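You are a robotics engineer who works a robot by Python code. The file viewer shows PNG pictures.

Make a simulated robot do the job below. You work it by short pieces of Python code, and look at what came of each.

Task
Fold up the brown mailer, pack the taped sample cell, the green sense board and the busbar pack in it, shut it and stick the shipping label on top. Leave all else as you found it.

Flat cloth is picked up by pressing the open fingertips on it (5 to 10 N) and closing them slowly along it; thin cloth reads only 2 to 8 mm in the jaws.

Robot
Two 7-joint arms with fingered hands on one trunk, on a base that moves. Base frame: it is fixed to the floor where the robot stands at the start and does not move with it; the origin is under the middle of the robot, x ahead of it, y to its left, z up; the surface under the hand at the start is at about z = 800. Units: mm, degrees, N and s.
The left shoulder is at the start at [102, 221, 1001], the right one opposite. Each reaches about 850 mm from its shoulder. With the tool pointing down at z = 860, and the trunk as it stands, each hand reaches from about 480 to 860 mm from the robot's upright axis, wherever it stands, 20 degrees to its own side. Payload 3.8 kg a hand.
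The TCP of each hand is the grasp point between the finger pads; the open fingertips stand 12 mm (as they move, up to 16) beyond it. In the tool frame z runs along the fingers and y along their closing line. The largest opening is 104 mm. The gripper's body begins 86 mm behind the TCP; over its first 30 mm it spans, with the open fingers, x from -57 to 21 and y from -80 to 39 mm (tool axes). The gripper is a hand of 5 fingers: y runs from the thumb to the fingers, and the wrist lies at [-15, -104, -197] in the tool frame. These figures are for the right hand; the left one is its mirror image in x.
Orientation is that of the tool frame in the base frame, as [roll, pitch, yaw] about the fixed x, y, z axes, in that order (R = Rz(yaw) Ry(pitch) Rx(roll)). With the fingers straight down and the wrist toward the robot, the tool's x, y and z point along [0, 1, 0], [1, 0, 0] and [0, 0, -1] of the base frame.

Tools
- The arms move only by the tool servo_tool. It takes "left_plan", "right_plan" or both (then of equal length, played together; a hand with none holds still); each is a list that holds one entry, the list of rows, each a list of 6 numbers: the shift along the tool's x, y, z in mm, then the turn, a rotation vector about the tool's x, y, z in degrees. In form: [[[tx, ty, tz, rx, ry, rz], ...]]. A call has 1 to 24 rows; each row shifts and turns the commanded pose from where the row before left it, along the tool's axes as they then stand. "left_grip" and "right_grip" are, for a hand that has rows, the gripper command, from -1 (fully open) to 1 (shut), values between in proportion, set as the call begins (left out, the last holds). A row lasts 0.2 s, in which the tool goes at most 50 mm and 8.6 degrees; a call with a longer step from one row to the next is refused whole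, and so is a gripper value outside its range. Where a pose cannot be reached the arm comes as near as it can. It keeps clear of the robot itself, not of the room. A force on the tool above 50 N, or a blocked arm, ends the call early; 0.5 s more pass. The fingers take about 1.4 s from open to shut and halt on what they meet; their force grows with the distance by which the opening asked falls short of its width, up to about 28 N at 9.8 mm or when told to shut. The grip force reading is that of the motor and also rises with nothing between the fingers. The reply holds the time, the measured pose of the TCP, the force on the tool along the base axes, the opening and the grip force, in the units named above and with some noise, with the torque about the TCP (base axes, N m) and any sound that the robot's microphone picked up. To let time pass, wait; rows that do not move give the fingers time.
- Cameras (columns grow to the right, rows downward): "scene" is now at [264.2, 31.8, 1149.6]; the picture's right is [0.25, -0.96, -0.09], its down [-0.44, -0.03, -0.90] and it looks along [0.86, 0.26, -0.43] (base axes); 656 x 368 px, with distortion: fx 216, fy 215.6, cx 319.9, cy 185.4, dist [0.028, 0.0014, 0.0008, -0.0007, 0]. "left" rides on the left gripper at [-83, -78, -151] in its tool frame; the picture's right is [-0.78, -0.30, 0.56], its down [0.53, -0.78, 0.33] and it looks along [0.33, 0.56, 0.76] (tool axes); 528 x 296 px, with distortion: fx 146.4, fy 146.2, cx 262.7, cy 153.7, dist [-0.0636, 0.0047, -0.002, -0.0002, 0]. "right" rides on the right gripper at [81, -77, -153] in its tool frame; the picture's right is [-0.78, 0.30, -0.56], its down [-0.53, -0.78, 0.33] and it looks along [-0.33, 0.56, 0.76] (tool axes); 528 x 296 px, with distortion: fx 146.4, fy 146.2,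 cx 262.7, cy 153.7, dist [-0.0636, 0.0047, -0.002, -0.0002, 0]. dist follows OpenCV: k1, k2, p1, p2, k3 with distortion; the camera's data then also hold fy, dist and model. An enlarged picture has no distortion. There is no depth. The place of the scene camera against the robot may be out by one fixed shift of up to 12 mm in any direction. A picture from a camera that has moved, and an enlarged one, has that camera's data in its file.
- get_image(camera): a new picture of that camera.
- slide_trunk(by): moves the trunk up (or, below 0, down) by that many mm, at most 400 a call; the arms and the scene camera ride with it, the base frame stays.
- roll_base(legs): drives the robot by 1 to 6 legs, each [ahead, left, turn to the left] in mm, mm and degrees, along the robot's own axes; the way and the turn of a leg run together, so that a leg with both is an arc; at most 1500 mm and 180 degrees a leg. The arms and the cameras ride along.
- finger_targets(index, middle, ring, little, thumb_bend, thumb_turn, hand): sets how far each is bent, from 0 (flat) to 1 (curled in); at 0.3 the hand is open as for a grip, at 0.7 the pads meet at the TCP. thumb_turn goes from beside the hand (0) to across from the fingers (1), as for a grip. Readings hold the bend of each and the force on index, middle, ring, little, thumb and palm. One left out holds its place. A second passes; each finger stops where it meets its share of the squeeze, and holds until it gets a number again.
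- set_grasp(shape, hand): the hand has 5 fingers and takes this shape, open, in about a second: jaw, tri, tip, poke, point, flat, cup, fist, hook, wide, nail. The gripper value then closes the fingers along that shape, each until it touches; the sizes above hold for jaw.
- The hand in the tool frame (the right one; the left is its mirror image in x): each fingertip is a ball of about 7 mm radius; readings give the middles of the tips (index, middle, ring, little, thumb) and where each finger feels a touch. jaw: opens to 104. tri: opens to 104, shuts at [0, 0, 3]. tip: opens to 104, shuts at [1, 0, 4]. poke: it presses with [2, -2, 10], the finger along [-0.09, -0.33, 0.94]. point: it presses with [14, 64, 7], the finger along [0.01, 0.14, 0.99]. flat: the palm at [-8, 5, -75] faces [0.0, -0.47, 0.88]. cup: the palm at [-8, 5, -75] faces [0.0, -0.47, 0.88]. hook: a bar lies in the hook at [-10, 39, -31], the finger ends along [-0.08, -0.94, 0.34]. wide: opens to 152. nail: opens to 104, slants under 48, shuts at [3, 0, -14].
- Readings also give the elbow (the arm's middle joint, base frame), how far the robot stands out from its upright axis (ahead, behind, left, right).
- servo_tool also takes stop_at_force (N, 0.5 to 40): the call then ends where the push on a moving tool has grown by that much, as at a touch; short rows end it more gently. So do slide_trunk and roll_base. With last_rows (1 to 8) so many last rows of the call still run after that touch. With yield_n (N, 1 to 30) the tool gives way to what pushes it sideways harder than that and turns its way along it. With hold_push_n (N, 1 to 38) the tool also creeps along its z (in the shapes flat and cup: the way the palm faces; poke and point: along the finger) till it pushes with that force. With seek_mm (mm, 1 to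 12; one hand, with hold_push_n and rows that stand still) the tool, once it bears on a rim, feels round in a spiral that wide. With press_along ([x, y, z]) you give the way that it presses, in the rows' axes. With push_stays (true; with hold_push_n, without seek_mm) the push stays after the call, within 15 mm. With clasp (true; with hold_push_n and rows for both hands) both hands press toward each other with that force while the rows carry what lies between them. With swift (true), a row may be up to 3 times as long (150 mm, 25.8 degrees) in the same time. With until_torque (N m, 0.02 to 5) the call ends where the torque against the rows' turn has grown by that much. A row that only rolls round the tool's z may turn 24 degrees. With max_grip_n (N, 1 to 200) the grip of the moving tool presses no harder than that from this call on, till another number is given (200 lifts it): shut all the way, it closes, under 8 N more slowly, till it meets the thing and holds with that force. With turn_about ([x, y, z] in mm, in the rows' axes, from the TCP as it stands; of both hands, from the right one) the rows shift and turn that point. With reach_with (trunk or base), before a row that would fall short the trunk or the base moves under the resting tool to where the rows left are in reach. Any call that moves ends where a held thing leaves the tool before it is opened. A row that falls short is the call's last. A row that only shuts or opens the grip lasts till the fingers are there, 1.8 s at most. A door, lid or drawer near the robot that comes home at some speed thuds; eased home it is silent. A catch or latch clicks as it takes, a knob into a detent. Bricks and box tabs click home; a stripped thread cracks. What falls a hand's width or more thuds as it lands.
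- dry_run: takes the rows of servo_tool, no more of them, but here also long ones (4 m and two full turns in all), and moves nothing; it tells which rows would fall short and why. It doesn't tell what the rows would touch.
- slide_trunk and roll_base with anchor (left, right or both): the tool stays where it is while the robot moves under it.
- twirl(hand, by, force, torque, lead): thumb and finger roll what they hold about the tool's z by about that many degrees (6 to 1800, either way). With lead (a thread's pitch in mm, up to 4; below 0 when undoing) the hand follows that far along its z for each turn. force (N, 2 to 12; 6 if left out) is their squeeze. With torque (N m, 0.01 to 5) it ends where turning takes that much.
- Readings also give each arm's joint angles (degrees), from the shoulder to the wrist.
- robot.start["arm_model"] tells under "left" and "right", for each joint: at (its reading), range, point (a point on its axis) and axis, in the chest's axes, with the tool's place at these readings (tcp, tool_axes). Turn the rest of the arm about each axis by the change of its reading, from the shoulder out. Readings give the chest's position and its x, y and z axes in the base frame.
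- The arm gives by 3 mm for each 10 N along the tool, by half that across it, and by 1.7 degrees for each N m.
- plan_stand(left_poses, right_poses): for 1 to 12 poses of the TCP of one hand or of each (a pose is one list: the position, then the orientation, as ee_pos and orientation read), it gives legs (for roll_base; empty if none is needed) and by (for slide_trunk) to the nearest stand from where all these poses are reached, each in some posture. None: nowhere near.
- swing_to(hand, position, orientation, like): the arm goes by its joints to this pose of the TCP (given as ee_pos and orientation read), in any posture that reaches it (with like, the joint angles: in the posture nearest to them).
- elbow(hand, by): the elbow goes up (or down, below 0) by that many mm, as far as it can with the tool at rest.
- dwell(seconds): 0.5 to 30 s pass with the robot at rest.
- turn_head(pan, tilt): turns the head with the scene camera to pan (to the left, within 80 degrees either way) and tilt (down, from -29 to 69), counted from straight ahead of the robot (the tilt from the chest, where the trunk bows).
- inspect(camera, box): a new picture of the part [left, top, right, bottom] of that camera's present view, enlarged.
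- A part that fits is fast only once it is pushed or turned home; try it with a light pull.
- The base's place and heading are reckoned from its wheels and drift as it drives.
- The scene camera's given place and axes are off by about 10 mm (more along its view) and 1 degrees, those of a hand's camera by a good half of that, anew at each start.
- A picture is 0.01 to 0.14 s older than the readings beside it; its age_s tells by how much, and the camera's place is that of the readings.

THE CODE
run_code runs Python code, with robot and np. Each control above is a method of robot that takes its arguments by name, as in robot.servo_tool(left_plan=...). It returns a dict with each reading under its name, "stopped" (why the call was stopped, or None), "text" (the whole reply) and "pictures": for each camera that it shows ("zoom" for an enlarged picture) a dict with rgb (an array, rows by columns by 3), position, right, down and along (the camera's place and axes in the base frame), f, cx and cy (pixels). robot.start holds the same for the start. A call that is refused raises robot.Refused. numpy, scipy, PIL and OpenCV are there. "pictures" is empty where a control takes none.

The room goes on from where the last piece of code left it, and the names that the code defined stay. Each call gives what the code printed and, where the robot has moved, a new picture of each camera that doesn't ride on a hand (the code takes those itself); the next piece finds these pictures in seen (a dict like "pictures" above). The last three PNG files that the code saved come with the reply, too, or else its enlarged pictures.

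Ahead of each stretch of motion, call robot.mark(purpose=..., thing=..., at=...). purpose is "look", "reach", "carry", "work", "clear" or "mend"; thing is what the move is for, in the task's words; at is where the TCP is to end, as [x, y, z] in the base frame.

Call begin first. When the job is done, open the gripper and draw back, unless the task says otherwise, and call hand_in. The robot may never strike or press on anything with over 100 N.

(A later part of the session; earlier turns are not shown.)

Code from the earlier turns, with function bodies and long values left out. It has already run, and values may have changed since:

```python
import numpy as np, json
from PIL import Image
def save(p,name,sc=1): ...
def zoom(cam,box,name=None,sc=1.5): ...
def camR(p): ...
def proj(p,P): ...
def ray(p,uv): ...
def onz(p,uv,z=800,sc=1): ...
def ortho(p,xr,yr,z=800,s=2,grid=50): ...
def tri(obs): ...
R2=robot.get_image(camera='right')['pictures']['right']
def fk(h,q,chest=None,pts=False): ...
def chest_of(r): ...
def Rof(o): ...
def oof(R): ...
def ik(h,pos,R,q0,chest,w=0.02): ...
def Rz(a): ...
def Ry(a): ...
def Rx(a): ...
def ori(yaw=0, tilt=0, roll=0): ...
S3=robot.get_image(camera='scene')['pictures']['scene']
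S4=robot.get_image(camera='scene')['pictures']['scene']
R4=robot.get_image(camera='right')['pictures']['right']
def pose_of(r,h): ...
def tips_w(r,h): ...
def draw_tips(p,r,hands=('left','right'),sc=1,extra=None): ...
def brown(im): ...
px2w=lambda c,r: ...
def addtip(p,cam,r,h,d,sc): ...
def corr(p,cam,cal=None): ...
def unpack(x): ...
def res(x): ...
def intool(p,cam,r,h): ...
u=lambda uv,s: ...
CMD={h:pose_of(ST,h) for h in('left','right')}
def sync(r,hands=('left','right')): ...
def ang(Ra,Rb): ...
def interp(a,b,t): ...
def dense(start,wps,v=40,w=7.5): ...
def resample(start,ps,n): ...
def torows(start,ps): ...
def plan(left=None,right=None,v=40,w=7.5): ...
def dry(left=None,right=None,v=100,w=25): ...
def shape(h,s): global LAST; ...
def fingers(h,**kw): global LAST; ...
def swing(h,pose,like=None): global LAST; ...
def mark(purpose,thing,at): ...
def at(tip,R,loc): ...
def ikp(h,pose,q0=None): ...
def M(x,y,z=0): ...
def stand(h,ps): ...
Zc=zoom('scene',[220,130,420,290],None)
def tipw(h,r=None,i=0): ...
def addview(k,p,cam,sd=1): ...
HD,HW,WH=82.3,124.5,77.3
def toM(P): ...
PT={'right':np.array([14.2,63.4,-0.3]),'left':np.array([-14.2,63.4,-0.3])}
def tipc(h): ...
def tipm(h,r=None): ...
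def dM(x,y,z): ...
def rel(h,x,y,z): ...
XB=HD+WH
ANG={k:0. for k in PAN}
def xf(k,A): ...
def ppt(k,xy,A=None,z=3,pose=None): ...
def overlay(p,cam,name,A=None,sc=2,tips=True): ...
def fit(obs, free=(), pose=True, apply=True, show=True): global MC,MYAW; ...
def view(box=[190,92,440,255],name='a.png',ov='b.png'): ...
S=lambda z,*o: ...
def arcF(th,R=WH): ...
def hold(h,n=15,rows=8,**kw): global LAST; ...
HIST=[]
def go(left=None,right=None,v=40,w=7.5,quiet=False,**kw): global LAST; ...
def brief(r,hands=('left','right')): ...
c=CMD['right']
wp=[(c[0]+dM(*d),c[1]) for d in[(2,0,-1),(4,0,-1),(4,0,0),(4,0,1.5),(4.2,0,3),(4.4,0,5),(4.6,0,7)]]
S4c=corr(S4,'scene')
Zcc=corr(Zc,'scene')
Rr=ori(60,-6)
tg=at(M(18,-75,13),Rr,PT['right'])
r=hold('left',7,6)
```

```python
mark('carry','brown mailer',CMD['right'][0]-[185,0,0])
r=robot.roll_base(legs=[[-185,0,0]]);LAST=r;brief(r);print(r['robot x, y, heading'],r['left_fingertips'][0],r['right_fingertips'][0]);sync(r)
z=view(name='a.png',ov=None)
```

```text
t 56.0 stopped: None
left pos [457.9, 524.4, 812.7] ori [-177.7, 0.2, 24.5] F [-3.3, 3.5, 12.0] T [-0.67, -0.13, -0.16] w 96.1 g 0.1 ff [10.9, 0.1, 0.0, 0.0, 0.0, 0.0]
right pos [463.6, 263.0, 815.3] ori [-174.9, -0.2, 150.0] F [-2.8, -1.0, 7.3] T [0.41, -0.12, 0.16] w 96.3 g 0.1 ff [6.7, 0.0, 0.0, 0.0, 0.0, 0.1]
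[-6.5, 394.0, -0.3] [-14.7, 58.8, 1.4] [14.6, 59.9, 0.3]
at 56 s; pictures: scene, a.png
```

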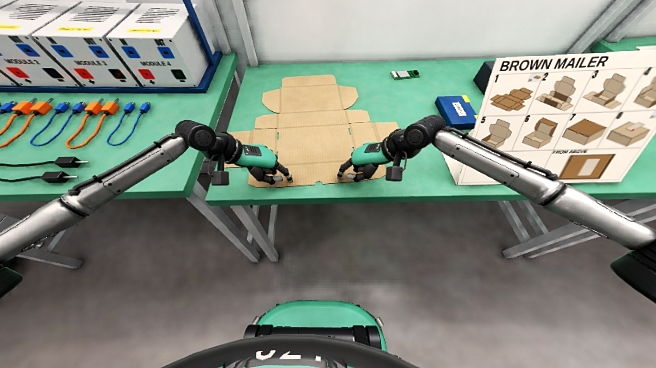

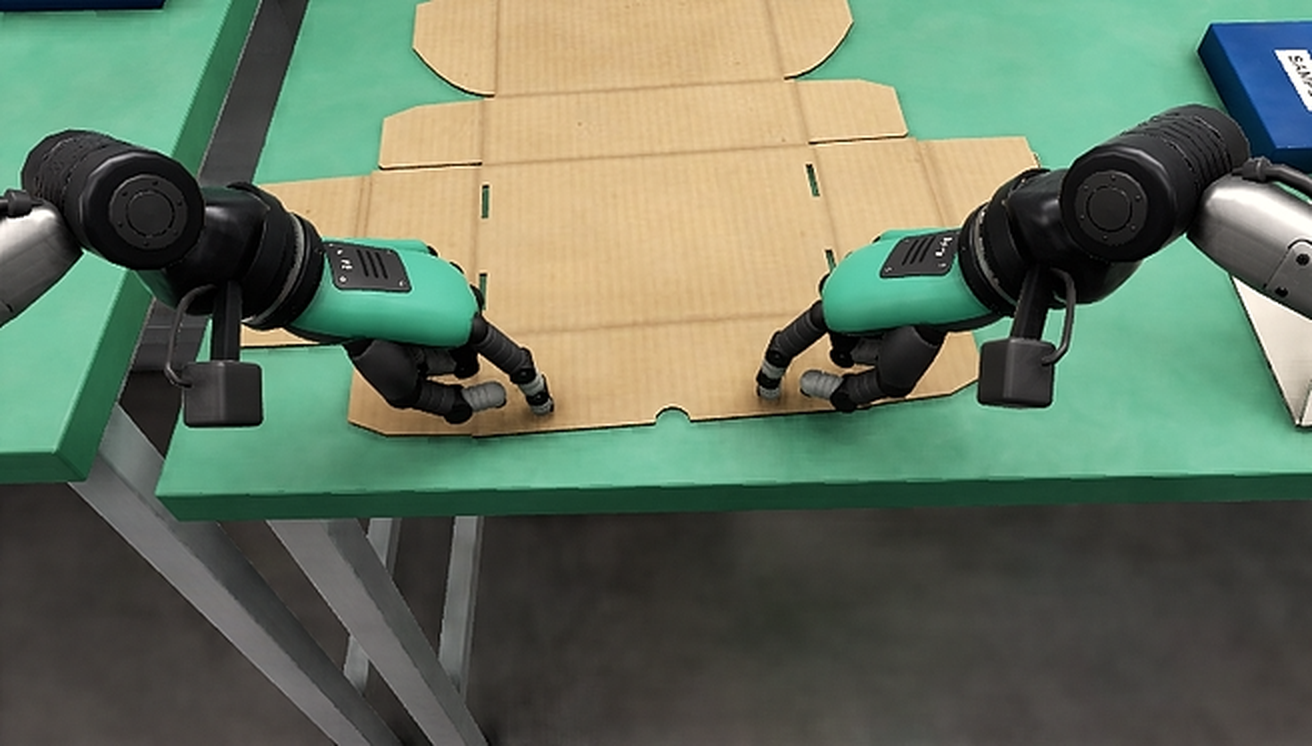

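```python
for h in('left','right'): print(h,r[h+'_fingertips'][0],r.get(h+'_touch'))
for x in HIST: print(x['clock'],x['left_contact_force'],x['left_fingertips'][0],x.get('left_touch',[0])[0],'|',x['right_contact_force'],x['right_fingertips'][0],x.get('right_touch',[0])[0])
fit(S(z,('eFL',(-XB+17,200),(349,422)),('F',(-XB,122),(473,436)),('eBL',(XB-17,200),(383,118)),('eBR',(XB-17,-200),(895,87)),('IR',(76.3,-286.5),(1024,137)),('dR',(XB+69,-183),(852,24)),('dL',(XB+69,183),(414,47))))
print(onz(corr(z,'scene'),(157,496),799,2),onz(corr(z,'scene'),(1300,473),799,2))
zoom('right',[215,110,325,190],'a.png',2);zoom('scene',[265,160,375,195],'b.png',2);
```

```text
left [-14.7, 58.8, 1.4] [[-14.2, 64.6, 5.0], None, None, None, None]
right [14.6, 59.9, 0.3] [[12.9, 65.5, 5.5], None, None, None, None]
42.3 [1.8, 0.1, 15.0] [-13.9, 63.2, -0.1] [-14.7, 67.8, 4.4] | [-0.3, -0.2, -0.4] [13.7, 63.0, -0.6] 0
43.7 [3.0, -0.6, 15.4] [-14.7, 61.8, 1.0] [-15.8, 65.9, 4.9] | [0.2, 0.1, 1.5] [13.7, 63.0, -0.6] [13.9, 62.7, 6.0]
45.9 [2.7, -1.3, 14.3] [-15.2, 63.5, -0.2] [-14.8, 67.8, 5.3] | [-2.0, 0.3, 1.8] [13.7, 59.4, 0.0] [10.9, 65.9, 3.3]
47.8 [0.9, -0.1, 17.0] [-13.9, 62.2, 0.0] [-14.8, 67.0, 5.0] | [-0.1, -0.9, 0.2] [12.5, 74.2, -5.5] 0
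50.7 [0.9, -0.6, 14.3] [-14.3, 62.4, -0.3] [-15.6, 67.3, 4.8] | [-1.0, 0.1, -0.4] [14.2, 63.0, -0.5] 0
pose [619.2 396.8   4.9] {} res [-1.3  0.5  0.3  0.4  0.6 -0.6 -0.7  0.1  0.6 -0.2  1.1 -1.5 -1.   0. ]
[410.31 688.01 799.  ] [425.05   9.63 799.  ]
at 56 s; pictures: a.png, b.png
```

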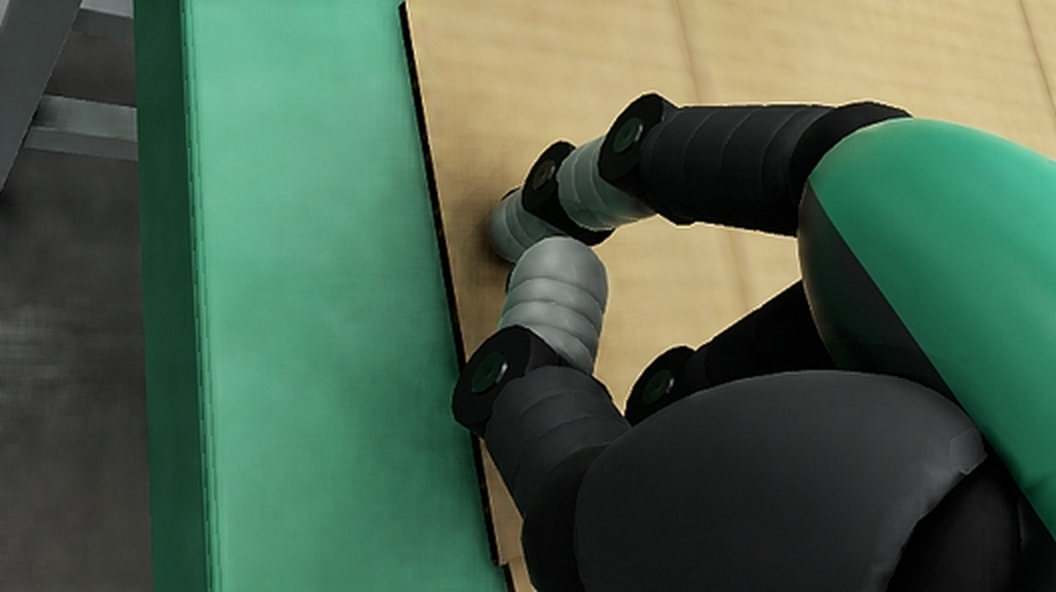

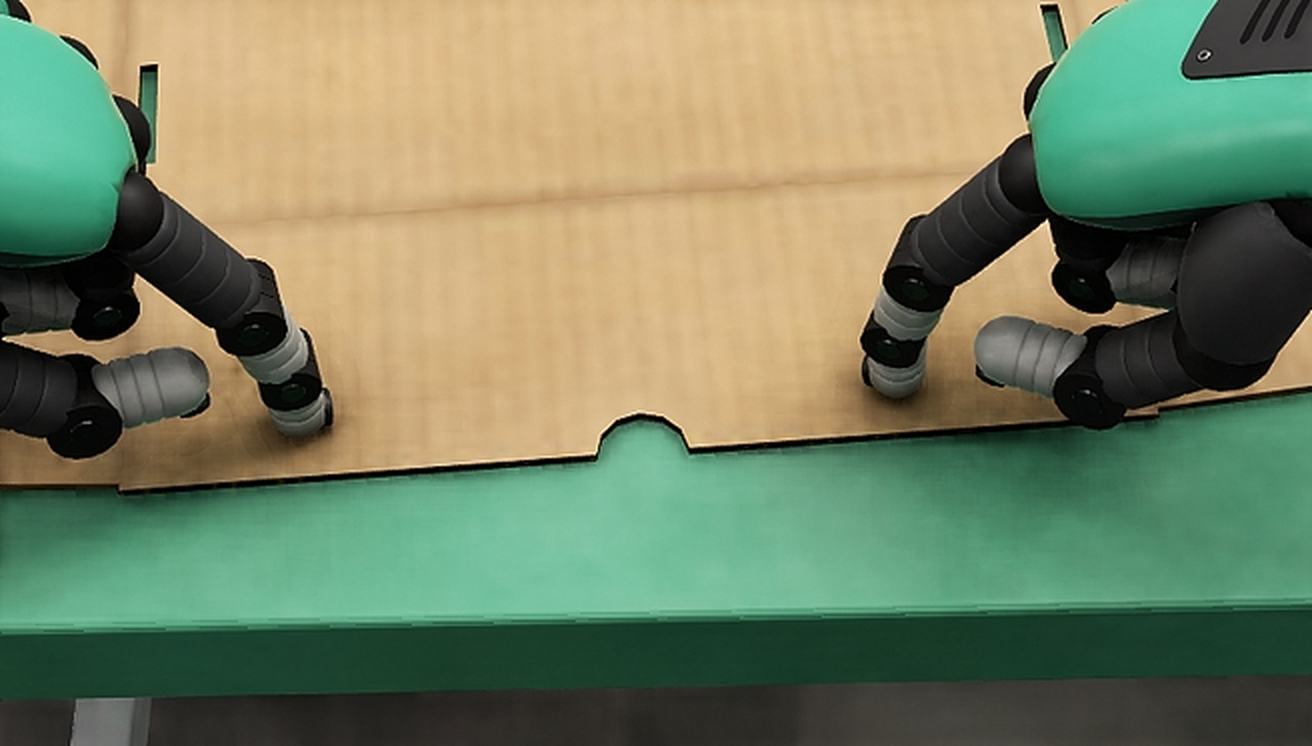

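```python
Rl=ori(-45,4);Rr=ori(40,0)
mark('mend','brown mailer base',M(-10,60,40))
r=go(left=[(CMD['left'][0]+[0,0,18],CMD['left'][1]),at(M(15,55,35),Rl,PT['left'])],right=[(CMD['right'][0]+[0,0,18],CMD['right'][1]),at(M(10,-85,35),Rr,PT['right'])],v=25)
fingers('left',index=0.3,middle=0.3,ring=0.3,little=0.3)
fingers('right',index=0.22)
zoom('scene',[240,100,400,190],'a.png',2);
```

```text
t 57.9 stopped: None
left pos [597.6, 507.4, 826.6] ori [176.5, 0.4, 44.8] F [-0.1, -0.4, 0.3] T [0.0, -0.03, 0.02] w 96.1 g 0.1 ff [0.0, 0.0, 0.0, 0.0, 0.0, 0.0]
right pos [599.5, 262.2, 830.8] ori [-179.7, -0.3, 129.9] F [0.2, -0.2, -0.5] T [0.0, 0.0, 0.0] w 0.0 g 0.1 ff [0.0, 0.0, 0.0, 0.1, 0.0, 0.0]
  lag left [ 2.76 -0.23 -2.68] 0.7 q [46.3, 27.2, -45.4, 70.1, 61.5, -51.9, -24.1] elb [224.2, 729.1, 1036.4] tip [17.58 54.42 31.87] [-14.4, 62.7, 0.1] touch None
  lag right [ 2.51  0.87 -2.9 ] 0.4 q [52.5, 30.0, -54.4, 69.6, 62.3, -51.7, -14.4] elb [233.6, 47.0, 1061.4] tip [ 12.66 -84.43  31.84] [14.0, 62.6, 0.2] touch None
left [[-6.1, 58.8, 3.2], [10.5, 6.2, -23.1], [25.0, 0.0, -30.0], [40.2, -0.5, -38.3], [-18.3, 31.2, -27.7]] [0.3, 0.79, 0.8, 0.81, 0.98, 0.87] [0.0, 0.1, 0.1, 0.1, 0.0, 0.1] None
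right [[7.0, 70.6, -3.4], [-9.5, -6.8, -58.2], [-24.8, -9.2, -63.2], [-37.8, -10.0, -67.2], [17.9, 31.0, -27.5]] [0.22, 1.0, 1.0, 1.0, 0.98, 0.87] [0.1, 0.1, 0.0, 0.0, 0.1, 0.1] None
at 61 s; pictures: scene, a.png
```

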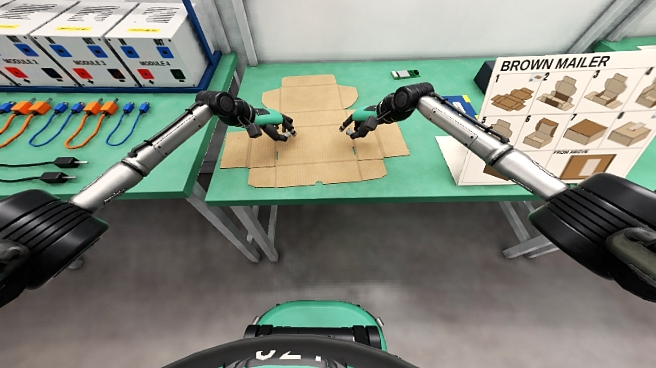

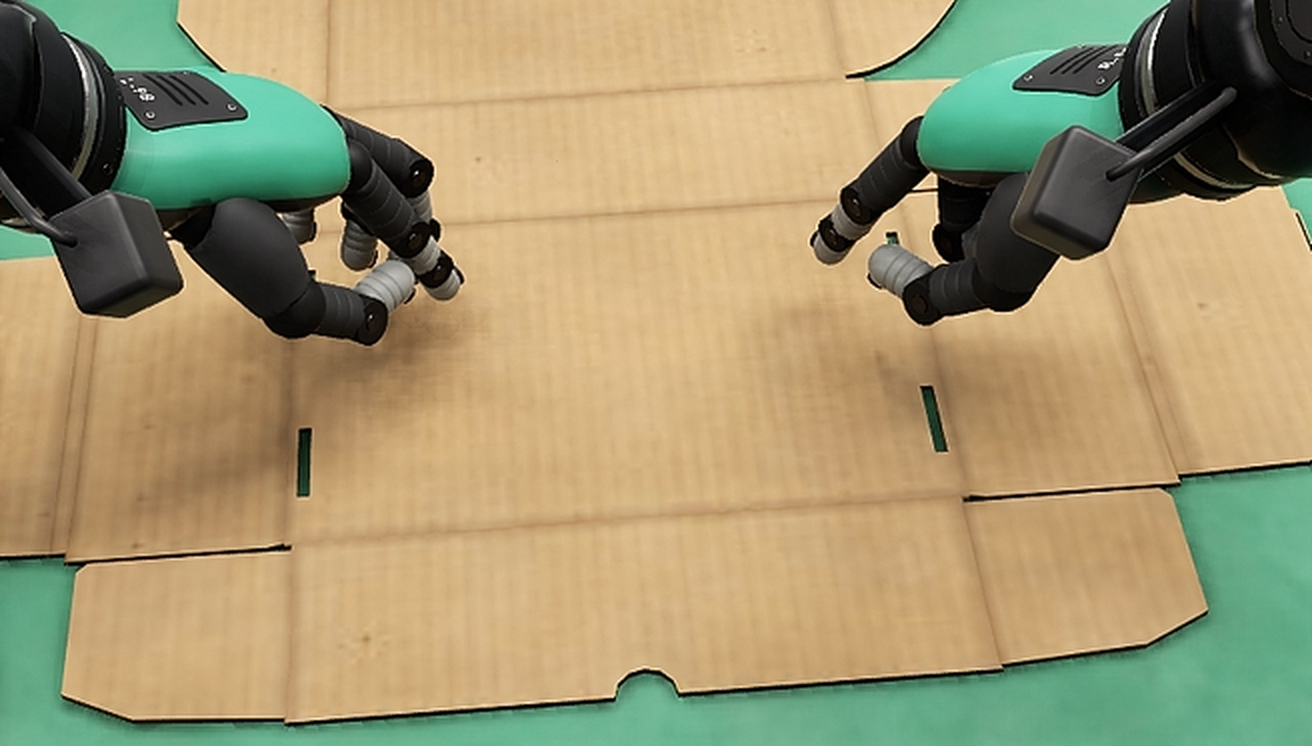

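```python
print(LAST['left_fingertips'],LAST['left_bend'])
x=robot.get_image(camera='left');print(x['text']);save(x['pictures']['left'],'a.png',2)
```

```text
[[-6.1, 58.8, 3.2], [11.0, 55.3, 2.7], [26.8, 45.9, -1.3], [40.0, 30.5, -16.0], [-18.3, 31.2, -27.7]] [0.3, 0.33, 0.41, 0.55, 1.0, 0.61]
taken
at 61 s; pictures: a.png
```

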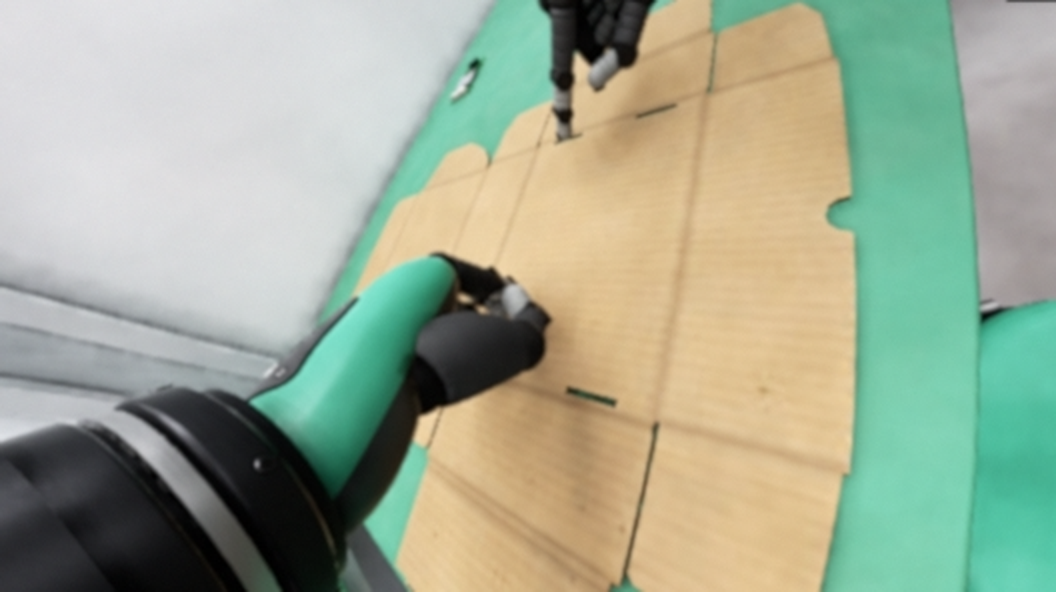

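```python
sync(LAST)
PT['left']=np.array([2.5,58.5,3.6]);PT['right']=np.array([7,70.6,-3.4])
pl=np.array([25,45,10.]);pr=np.array([15,-85,10.])
mark('reach','brown mailer base',at(M(*pl),Rl,PT['left'])[0])
r=go(left=[at(M(*(pl+[0,0,2])),Rl,PT['left'])],right=[at(M(*(pr+[0,0,2])),Rr,PT['right'])],v=5)
print(r['left_fingertips'])
a,b=CMD['left'],CMD['right']
wl=[a]*1;mark('carry','brown mailer',a[0]-[60,0,0])
def rows_world(h,ds):
    R=CMD[h][1];return [[[float(x) for x in np.r_[R.T@np.array(d,float),0,0,0]] for d in ds]]
dl=[(0,0,0)]*5+[(-6,0.3,0)]*10;dr=[(0,0,0)]*5+[(-6.8,0.3,0)]*10
r=robot.servo_tool(left_plan=rows_world('left',dl),right_plan=rows_world('right',dr),hold_push_n=5,press_along=[0,0,1]);LAST=r;HIST.append(r);brief(r);sync(r)
for h in('left','right'): print(h,tipm(h),r[h+'_fingertips'][:3],r.get(h+'_touch'))
z=view(name='a.png',ov='b.png')
```

```text
t 62.9 stopped: None
left pos [596.1, 483.2, 811.7] ori [176.0, -0.1, 45.1] F [-0.5, 0.1, -0.6] T [0.02, -0.03, -0.02] w 27.7 g 0.0 ff [0.1, 0.0, 0.1, 0.1, 0.0, 0.0]
right pos [589.8, 262.3, 807.2] ori [179.9, 0.2, 130.0] F [0.3, -0.9, 0.5] T [0.04, -0.01, 0.0] w 32.9 g 0.4 ff [0.5, 0.0, 0.1, 0.0, 0.1, 0.0]
  lag left [-1.01 -0.24  1.19] 0.1 q [45.7, 24.2, -46.7, 68.5, 58.2, -49.3, -22.0] elb [225.1, 714.3, 1031.3] tip [24.05 44.91 13.19] [-6.1, 58.8, 3.2] touch None
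  lag right [-2.03 -0.35 -0.4 ] 0.2 q [49.7, 30.0, -54.9, 69.5, 61.0, -48.4, -14.8] elb [222.1, 46.8, 1056.0] tip [ 12.94 -85.17  11.7 ] [7.0, 70.7, -3.2] touch [[6.5, 69.5, 3.5], None, None, None, None]
[[-6.1, 58.8, 3.2], [10.5, 59.2, 4.0], [27.0, 60.4, -0.7], [44.1, 51.5, -17.0], [-18.3, 31.2, -27.7]]
t 66.4 stopped: None
left pos [537.1, 482.9, 809.8] ori [175.0, -0.3, 44.9] F [-1.4, -2.2, 8.5] T [-0.3, -0.42, -0.19] w 27.7 g 3.7 ff [0.1, 7.9, 0.0, 0.0, 0.1, 0.0]
right pos [523.3, 263.2, 799.3] ori [179.0, 0.3, 129.7] F [1.8, 0.1, 4.4] T [0.23, -0.22, -0.14] w 37.5 g 2.3 ff [4.2, 0.1, 0.0, 0.0, 0.0, 0.0]
left [-34.93  49.5   12.33] [[-6.1, 58.8, 3.2], [14.8, 59.5, 5.1], [28.0, 58.7, 1.2]] [None, [12.5, 63.0, 12.2], None, None, None]
right [-53.06 -78.92   4.89] [[7.2, 78.6, -6.4], [-9.5, -6.8, -58.2], [-24.8, -9.2, -63.2]] [[6.7, 77.8, -1.5], None, None, None, None]
at 66 s; pictures: scene, a.png, b.png
```

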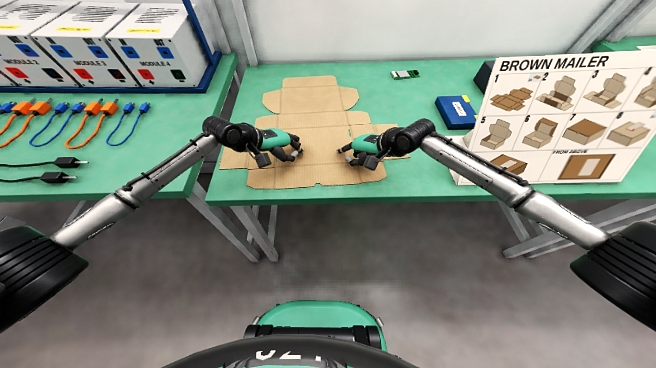

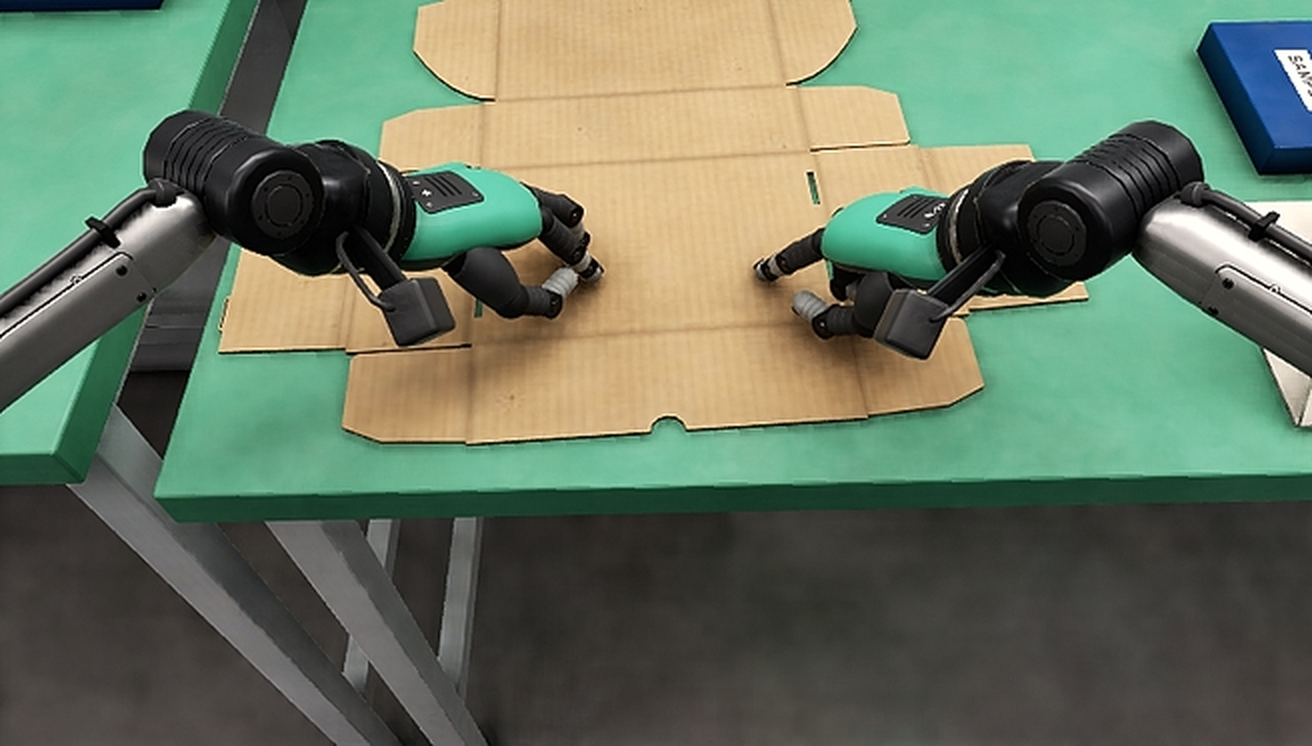

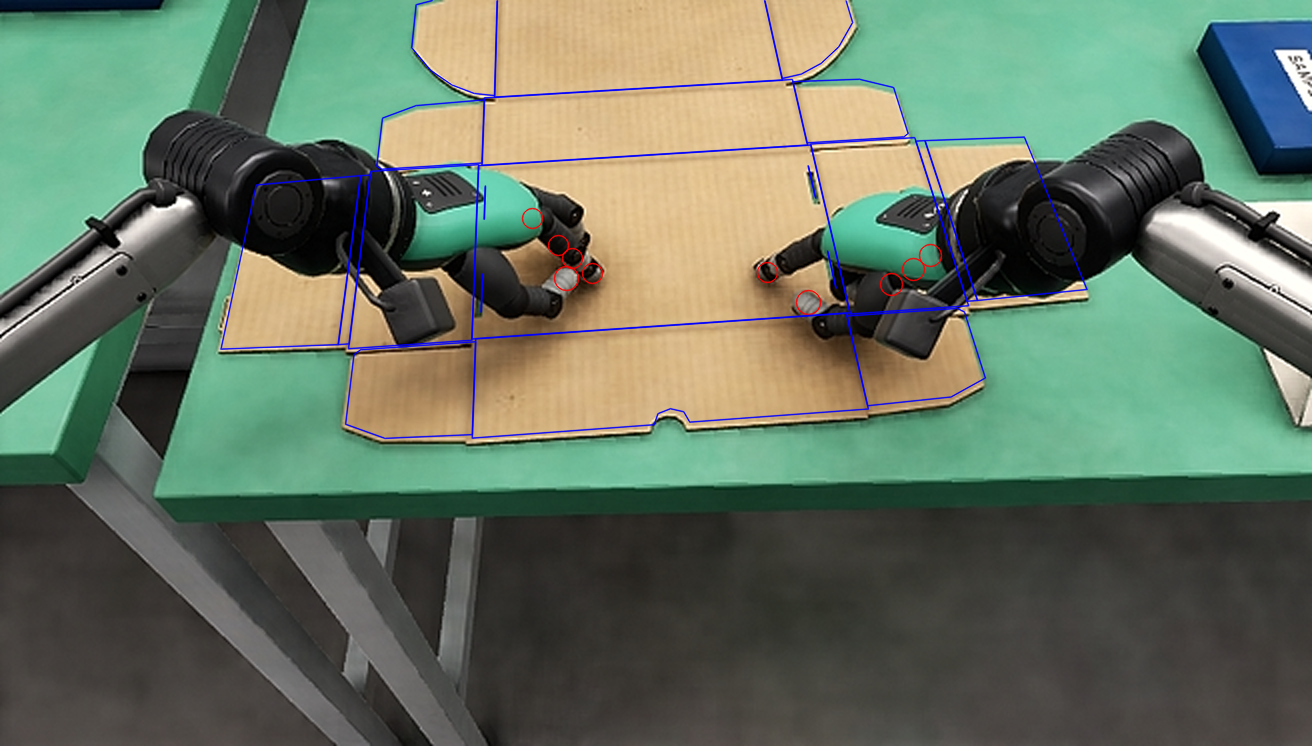

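```python
fit(S(z,('eFL',(-XB+17,200),(343,428)),('F',(-XB,122),(467,444)),('eBL',(XB-17,200),(383,122)),('eBR',(XB-17,-200),(899,93)),('IR',(76.3,-286.5),(1030,145)),('IL',(-76.3,286.5),(219,352)),('eFR',(-XB+17,-200),(984,385))))
Rl=ori(-5,0);Rr=ori(8,0)
PT['left']=np.array([2.5,58.8,3.6]);PT['right']=np.array([7,70.6,-3.4])
hl=np.array([95,240,0.]);hr=np.array([95,-245,0.])
wl=[(CMD['left'][0]+[0,0,20],CMD['left'][1]),at(M(*(hl+[-10,-10,35])),Rl,PT['left']),at(M(*(hl+[0,0,12])),Rl,PT['left'])]
wr=[(CMD['right'][0]+[0,0,28],CMD['right'][1]),at(M(*(hr+[-10,10,35])),Rr,PT['right']),at(M(*(hr+[0,0,12])),Rr,PT['right'])]
dry(wl,wr)
mark('mend','brown mailer side walls',wr[-1][0])
r=go(left=wl,right=wr,v=25)
z=view(name='a.png',ov=None);zoom('right',[215,110,325,190],'b.png',2);zoom('left',[200,110,310,190],'c.png',2);
```

```text
pose [613.6 396.1   4.2] {} res [-0.5  0.4  1.1 -0.2  1.  -1.3 -1.3  0.4 -1.2 -0.3 -0.1 -0.2  1.2  1.9]
every row is in reach
left fingertips at the last pose, as now bent (base frame): [[689.0, 639.0, 806.0], [691.0, 660.0, 804.0], [691.0, 673.0, 808.0], [688.0, 689.0, 827.0], [660.0, 629.0, 836.0]]
right fingertips at the last pose, as now bent (base frame): [[734.0, 164.0, 809.0], [652.0, 136.0, 862.0], [653.0, 120.0, 867.0], [654.0, 108.0, 871.0], [686.0, 168.0, 830.0]]
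t 69.1 stopped: None
left pos [631.2, 646.6, 811.1] ori [-179.7, -0.5, 85.5] F [-1.1, 0.5, 2.9] T [0.02, -0.13, -0.05] w 27.9 g 1.5 ff [0.1, 2.8, 0.0, 0.1, 0.0, 0.0]
right pos [657.9, 144.7, 806.6] ori [-179.0, 0.4, 98.5] F [-0.6, -0.2, -0.2] T [-0.02, 0.02, -0.01] w 34.4 g 0.1 ff [0.1, 0.0, 0.1, 0.1, 0.0, 0.0]
  lag left [-0.7   1.49 -3.5 ] 0.8 q [43.2, 30.0, -37.4, 66.6, 34.2, -53.4, 15.5] elb [209.4, 745.3, 1037.8] tip [ 94.46 242.08   8.21] [-6.1, 58.8, 3.2] touch [None, [7.6, 62.1, 12.1], None, None, None]
  lag right [ 0.51  2.67 -1.  ] 1.2 q [53.8, 26.6, -48.2, 51.5, 45.8, -46.9, 7.1] elb [242.3, 63.1, 1064.2] tip [  95.64 -241.75    9.72] [7.7, 74.1, -5.6] touch None
at 69 s; pictures: scene, a.png, b.png, c.png
```

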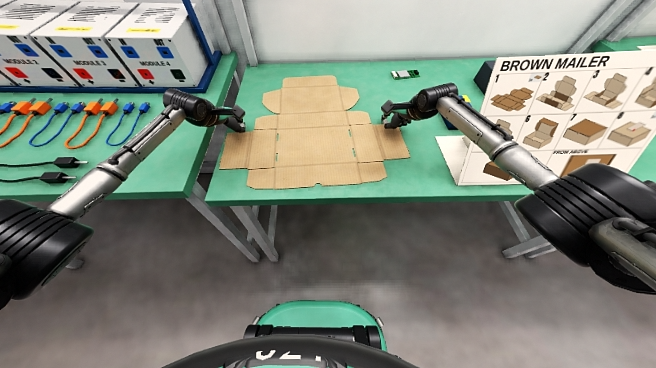

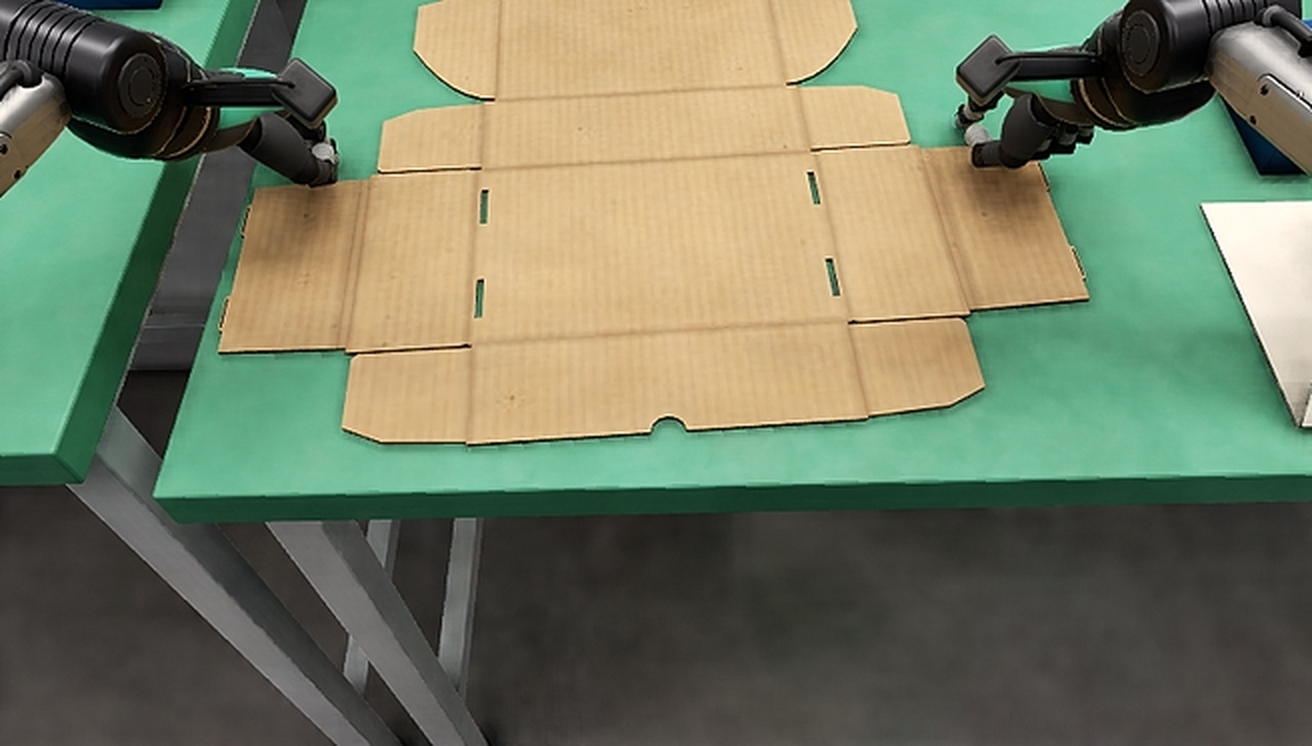

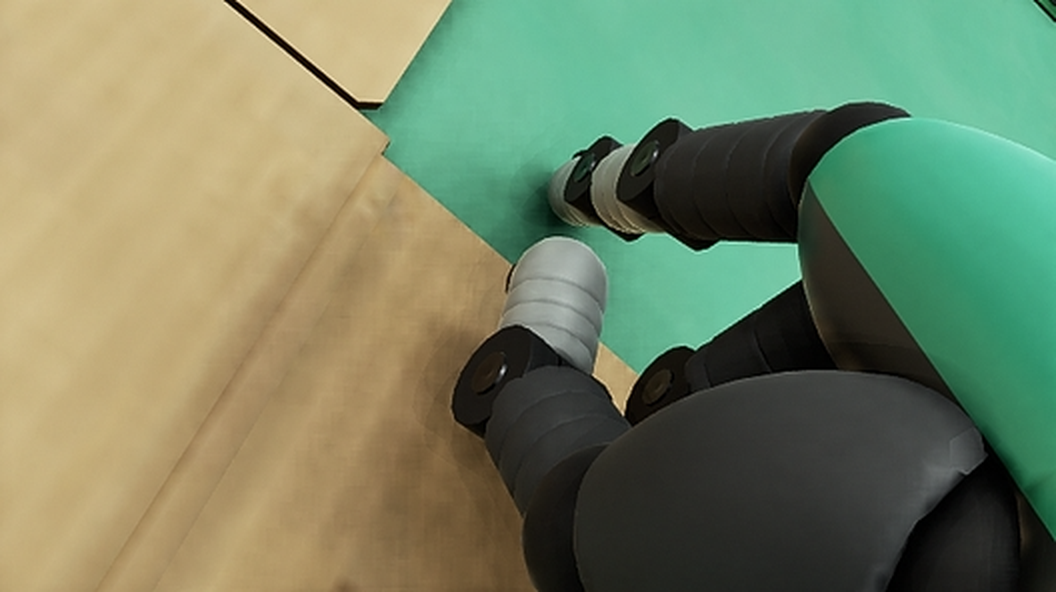

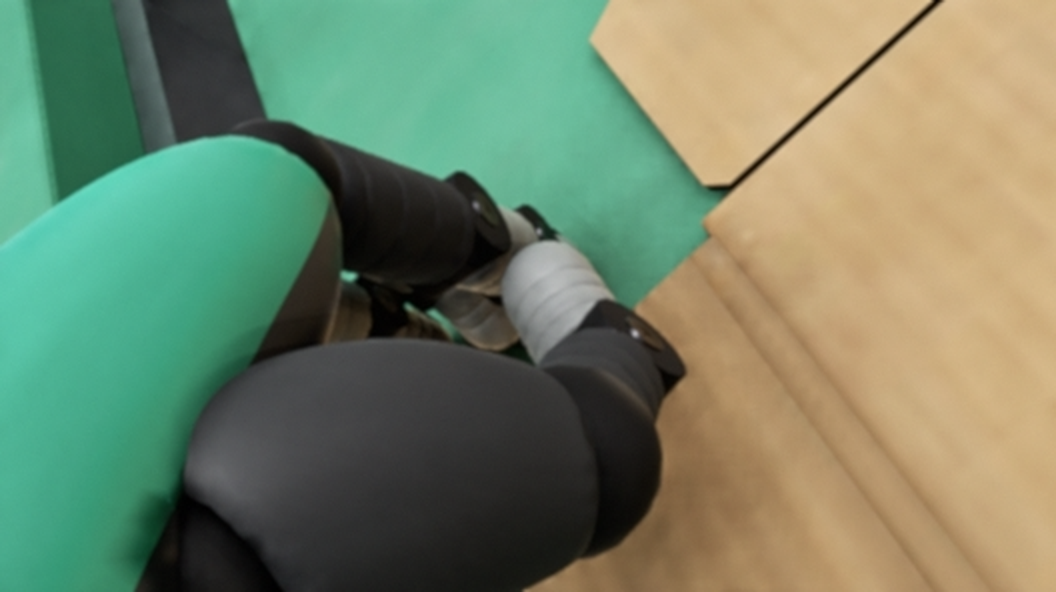

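```python
sync(LAST)
PT['left']=np.array([-6.1,58.8,3.2]);PT['right']=np.array([7.5,73,-5])
Rl=ori(-5,0,11)
mark('carry','brown mailer',[480,150,805])
r=go(left=[at(M(92,236,7.5),Rl,PT['left'])],right=[at(M(95,-242,7.5),CMD['right'][1],PT['right'])],quiet=True)
tl=CMD['left'][0]+CMD['left'][1]@PT['left'];tr=CMD['right'][0]+CMD['right'][1]@PT['right']
Dl=np.array([542-tl[0],0,0]);Dr=np.array([550-tr[0],0,0]);print(tl,tr,Dl,Dr)
wt=np.array([0,0,0.3,0.5,0.7]+[1]*14+[0.7,0.4]);wt/=wt.sum()
def pa(h): return [float(x) for x in CMD[h][1].T@np.array([0,0,-1.])]
r=robot.servo_tool(left_plan=rows_world('left',np.outer(wt,Dl)),right_plan=rows_world('right',np.outer(wt,Dr)),hold_push_n=1.5,press_along=[0,0,1]);LAST=r;HIST.append(r);brief(r);sync(r)
for h in('left','right'): print(h,tipw(h),r[h+'_fingertips'][:3],r.get(h+'_touch'))
z=view(name='a.png',ov=None)
```

```text
[687.99 638.27 806.5 ] [726.11 161.78 806.5 ] [-145.99    0.      0.  ] [-176.11    0.      0.  ]
t 74.7 stopped: None
left pos [483.5, 649.6, 810.0] ori [-179.7, -11.2, 84.9] F [-0.5, -0.1, 1.7] T [-0.03, -0.08, -0.02] w 27.6 g 0.2 ff [0.0, 0.0, 0.1, 0.0, 0.1, 0.1]
right pos [480.1, 144.2, 802.1] ori [-179.3, 0.3, 98.7] F [1.0, 1.3, 1.6] T [0.01, -0.08, -0.03] w 35.6 g 0.7 ff [1.4, 0.1, 0.0, 0.1, 0.0, 0.1]
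left [538.17 644.85 805.76] [[-0.7, 54.9, 3.9], [10.3, 55.2, 3.8], [28.3, 59.9, 1.4]] None
right [553.65 163.78 807.13] [[8.2, 75.6, -6.0], [-9.5, -6.8, -58.2], [-24.8, -9.2, -63.2]] [[8.0, 75.6, 1.0], None, None, None, None]
at 75 s; pictures: scene, a.png
```

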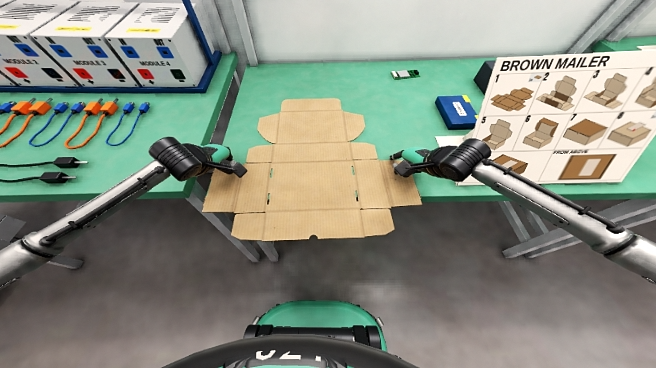

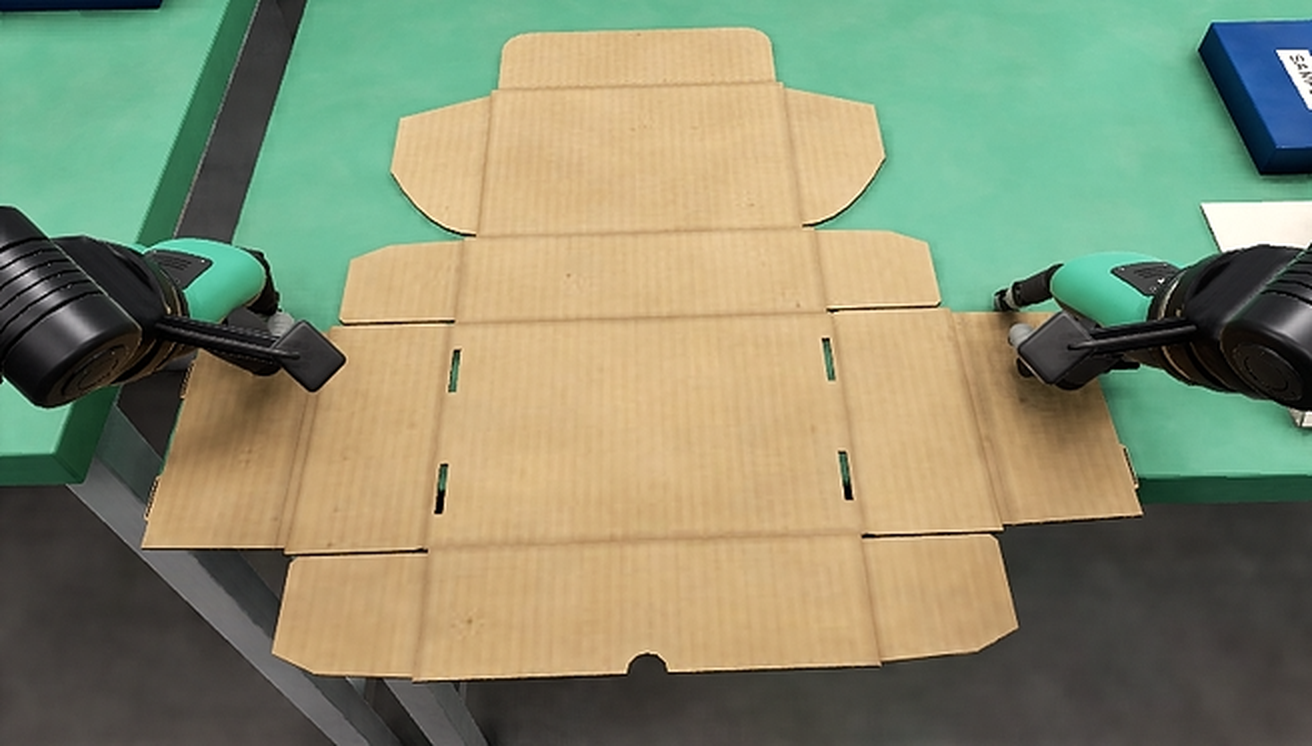

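```python
fit(S(z,('eFL',(-XB+17,200),(272,653)),('F',(-XB,122),(413,680)),('F',(-XB,-122),(881,663)),('eBL',(XB-17,200),(351,261)),('eBR',(XB-17,-200),(927,242)),('IR',(-76.3,-286.5),(1141,515)),('IL',(-76.3,286.5),(142,547)),('eFR',(-XB+17,-200),(1017,627)),('dR',(XB+128,-183),(874,104)),('dL',(XB+128,183),(399,118))),free=('F',))
ANG['F']=0
Rl=ori(-60,0,5);PT['left']=np.array([2.5,58,3.6]);PT['right']=np.array([7.3,72,-4.3])
Rr=ori(25,-8)
yF=22
def tF(th,s=12):
    t=np.radians(th);d=np.array([-np.cos(t),np.sin(t)]);no=np.array([-np.sin(t),-np.cos(t)]);H=np.array([-HD,1.5])
    if th<60: T=H+WH*d-6.5*np.array([.866,.5])+(s+6*th/60)*np.array([.5,-.866])
    else: T=H+59*d+8*no
    return np.array([T[0],yF,T[1]])
wl=[(CMD['left'][0]+[5,0,25],CMD['left'][1]),at(M(35,60,35),Rl,PT['left']),at(M(25,45,14),Rl,PT['left'])]
wr=[(CMD['right'][0]+[5,0,28],CMD['right'][1]),at(M(-120,-30,45),ori(30,-8),PT['right']),at(M(-XB-14,yF,22),Rr,PT['right']),at(M(*(tF(0)+[-14,0,0])),Rr,PT['right'])]
print(tF(0),tF(30),tF(59),tF(60),tF(110))
dry(wl,wr+[at(M(*tF(t)),Rr,PT['right']) for t in(0,30,60,110)])
```

```text
pose [462.7 401.1   2. ] {'F': np.float64(1.3)} res [-0.8  0.4  0.7 -0.3 -0.9  0.  -0.5 -2.5  0.2 -0.8  0.9 -0.3 -0.8  0.5  1.4  0.4 -0.6  0.6  0.9 -0.3]
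[-159.23   22.    -12.14] [-147.37   22.     23.91] [-118.79   22.     49.01] [-118.73   22.     48.6 ] [-69.64  22.    59.68]
every row is in reach
left fingertips at the last pose, as now bent (base frame): [[480.0, 451.0, 812.0], [494.0, 452.0, 814.0], [509.0, 458.0, 818.0], [519.0, 470.0, 839.0], [452.0, 460.0, 843.0]]
right fingertips at the last pose, as now bent (base frame): [[397.0, 424.0, 859.0], [336.0, 377.0, 922.0], [342.0, 362.0, 927.0], [346.0, 351.0, 931.0], [355.0, 416.0, 886.0]]
at 75 s; pictures: scene
```

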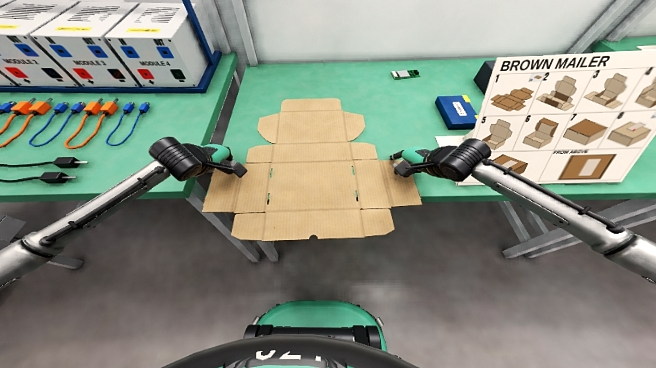

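```python
mark('reach','brown mailer front wall',wr[-1][0])
r=go(left=wl,right=wr,v=30)
def hold(h,n=15,rows=8,d=(0,0,-1),**kw):
    global LAST
    r=robot.servo_tool(**{h+'_plan':[[[0,0,0,0,0,0]]*rows]},hold_push_n=n,push_stays=True,press_along=[float(x) for x in CMD[h][1].T@np.array(d,float)],**kw);LAST=r;HIST.append(r);sync(r,[h]);brief(r,[h]);print('  tip',tipm(h),r[h+'_fingertips'],r.get(h+'_touch'));return r
mark('work','brown mailer base',CMD['left'][0]-[0,0,4])
hold('left',12,8)
sync(LAST,['right'])
wp=[at(M(*tF(t)),Rr,PT['right']) for t in(0,5,12,20,28,36,44,52,60)]
mark('work','brown mailer front wall',wp[-1][0])
r=go(right=wp,v=8)
z=view(name='a.png',ov=None);zoom('right',[150,70,380,220],'b.png',2);
```

```text
t 78.4 stopped: None
left pos [454.9, 496.0, 818.2] ori [-180.0, -4.8, 30.3] F [0.4, -0.7, -1.1] T [-0.03, -0.02, 0.02] w 26.7 g 0.1 ff [0.0, 0.0, 0.1, 0.1, 0.0, 0.0]
right pos [223.8, 381.9, 792.5] ori [-171.7, -0.2, 114.8] F [-0.2, 0.1, 0.1] T [0.03, 0.0, -0.04] w 34.7 g 0.0 ff [0.0, 0.0, 0.0, 0.0, 0.0, 0.0]
  lag left [0.27 0.2  1.83] 0.4 q [31.5, 43.2, -48.4, 103.9, 55.5, -54.1, -19.3] elb [146.2, 796.5, 1031.8] tip [25.53 45.34 15.82] [-6.4, 57.0, 2.3] touch None
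  lag right [-2.89  1.97 -0.12] 0.4 q [12.6, 36.5, -69.0, 131.9, -1.0, -80.7, 50.5] elb [68.6, 20.3, 977.6] tip [-175.97   23.85  -12.61] [7.9, 74.2, -4.6] touch None
t 80.5 stopped: None
left pos [456.0, 493.4, 811.2] ori [178.6, -5.1, 30.2] F [0.9, -0.9, 9.7] T [-0.47, -0.32, -0.04] w 26.4 g 4.8 ff [1.6, 8.0, 0.1, 0.0, 0.0, 0.0]
  tip [26.39 42.54 10.25] [[-6.0, 55.7, 4.3], [11.0, 61.2, 3.1], [28.3, 59.9, 1.4], [44.1, 55.0, -17.8], [-17.9, 30.1, -26.6]] [[-5.5, 56.1, 8.8], [6.3, 63.5, 10.2], None, None, None]
t 84.6 stopped: None
right pos [281.7, 381.7, 853.3] ori [-172.0, 0.1, 115.2] F [-5.5, -0.7, 0.6] T [0.01, -0.01, 0.11] w 30.9 g 3.1 ff [5.4, 0.0, 0.0, 0.0, 0.0, 0.1]
  lag right [ 0.54 -0.17 -0.06] 0.2 q [21.2, 32.9, -61.2, 132.9, 11.7, -88.3, 44.6] elb [113.4, 35.4, 983.1] tip [-118.31   22.02   48.52] [9.2, 67.6, -1.4] touch [[7.4, 67.1, -14.8], None, None, None, None]
  other left [0.2, 2.9, 15.3] [27.81 43.16 12.88]
at 85 s; pictures: scene, a.png, b.png
```

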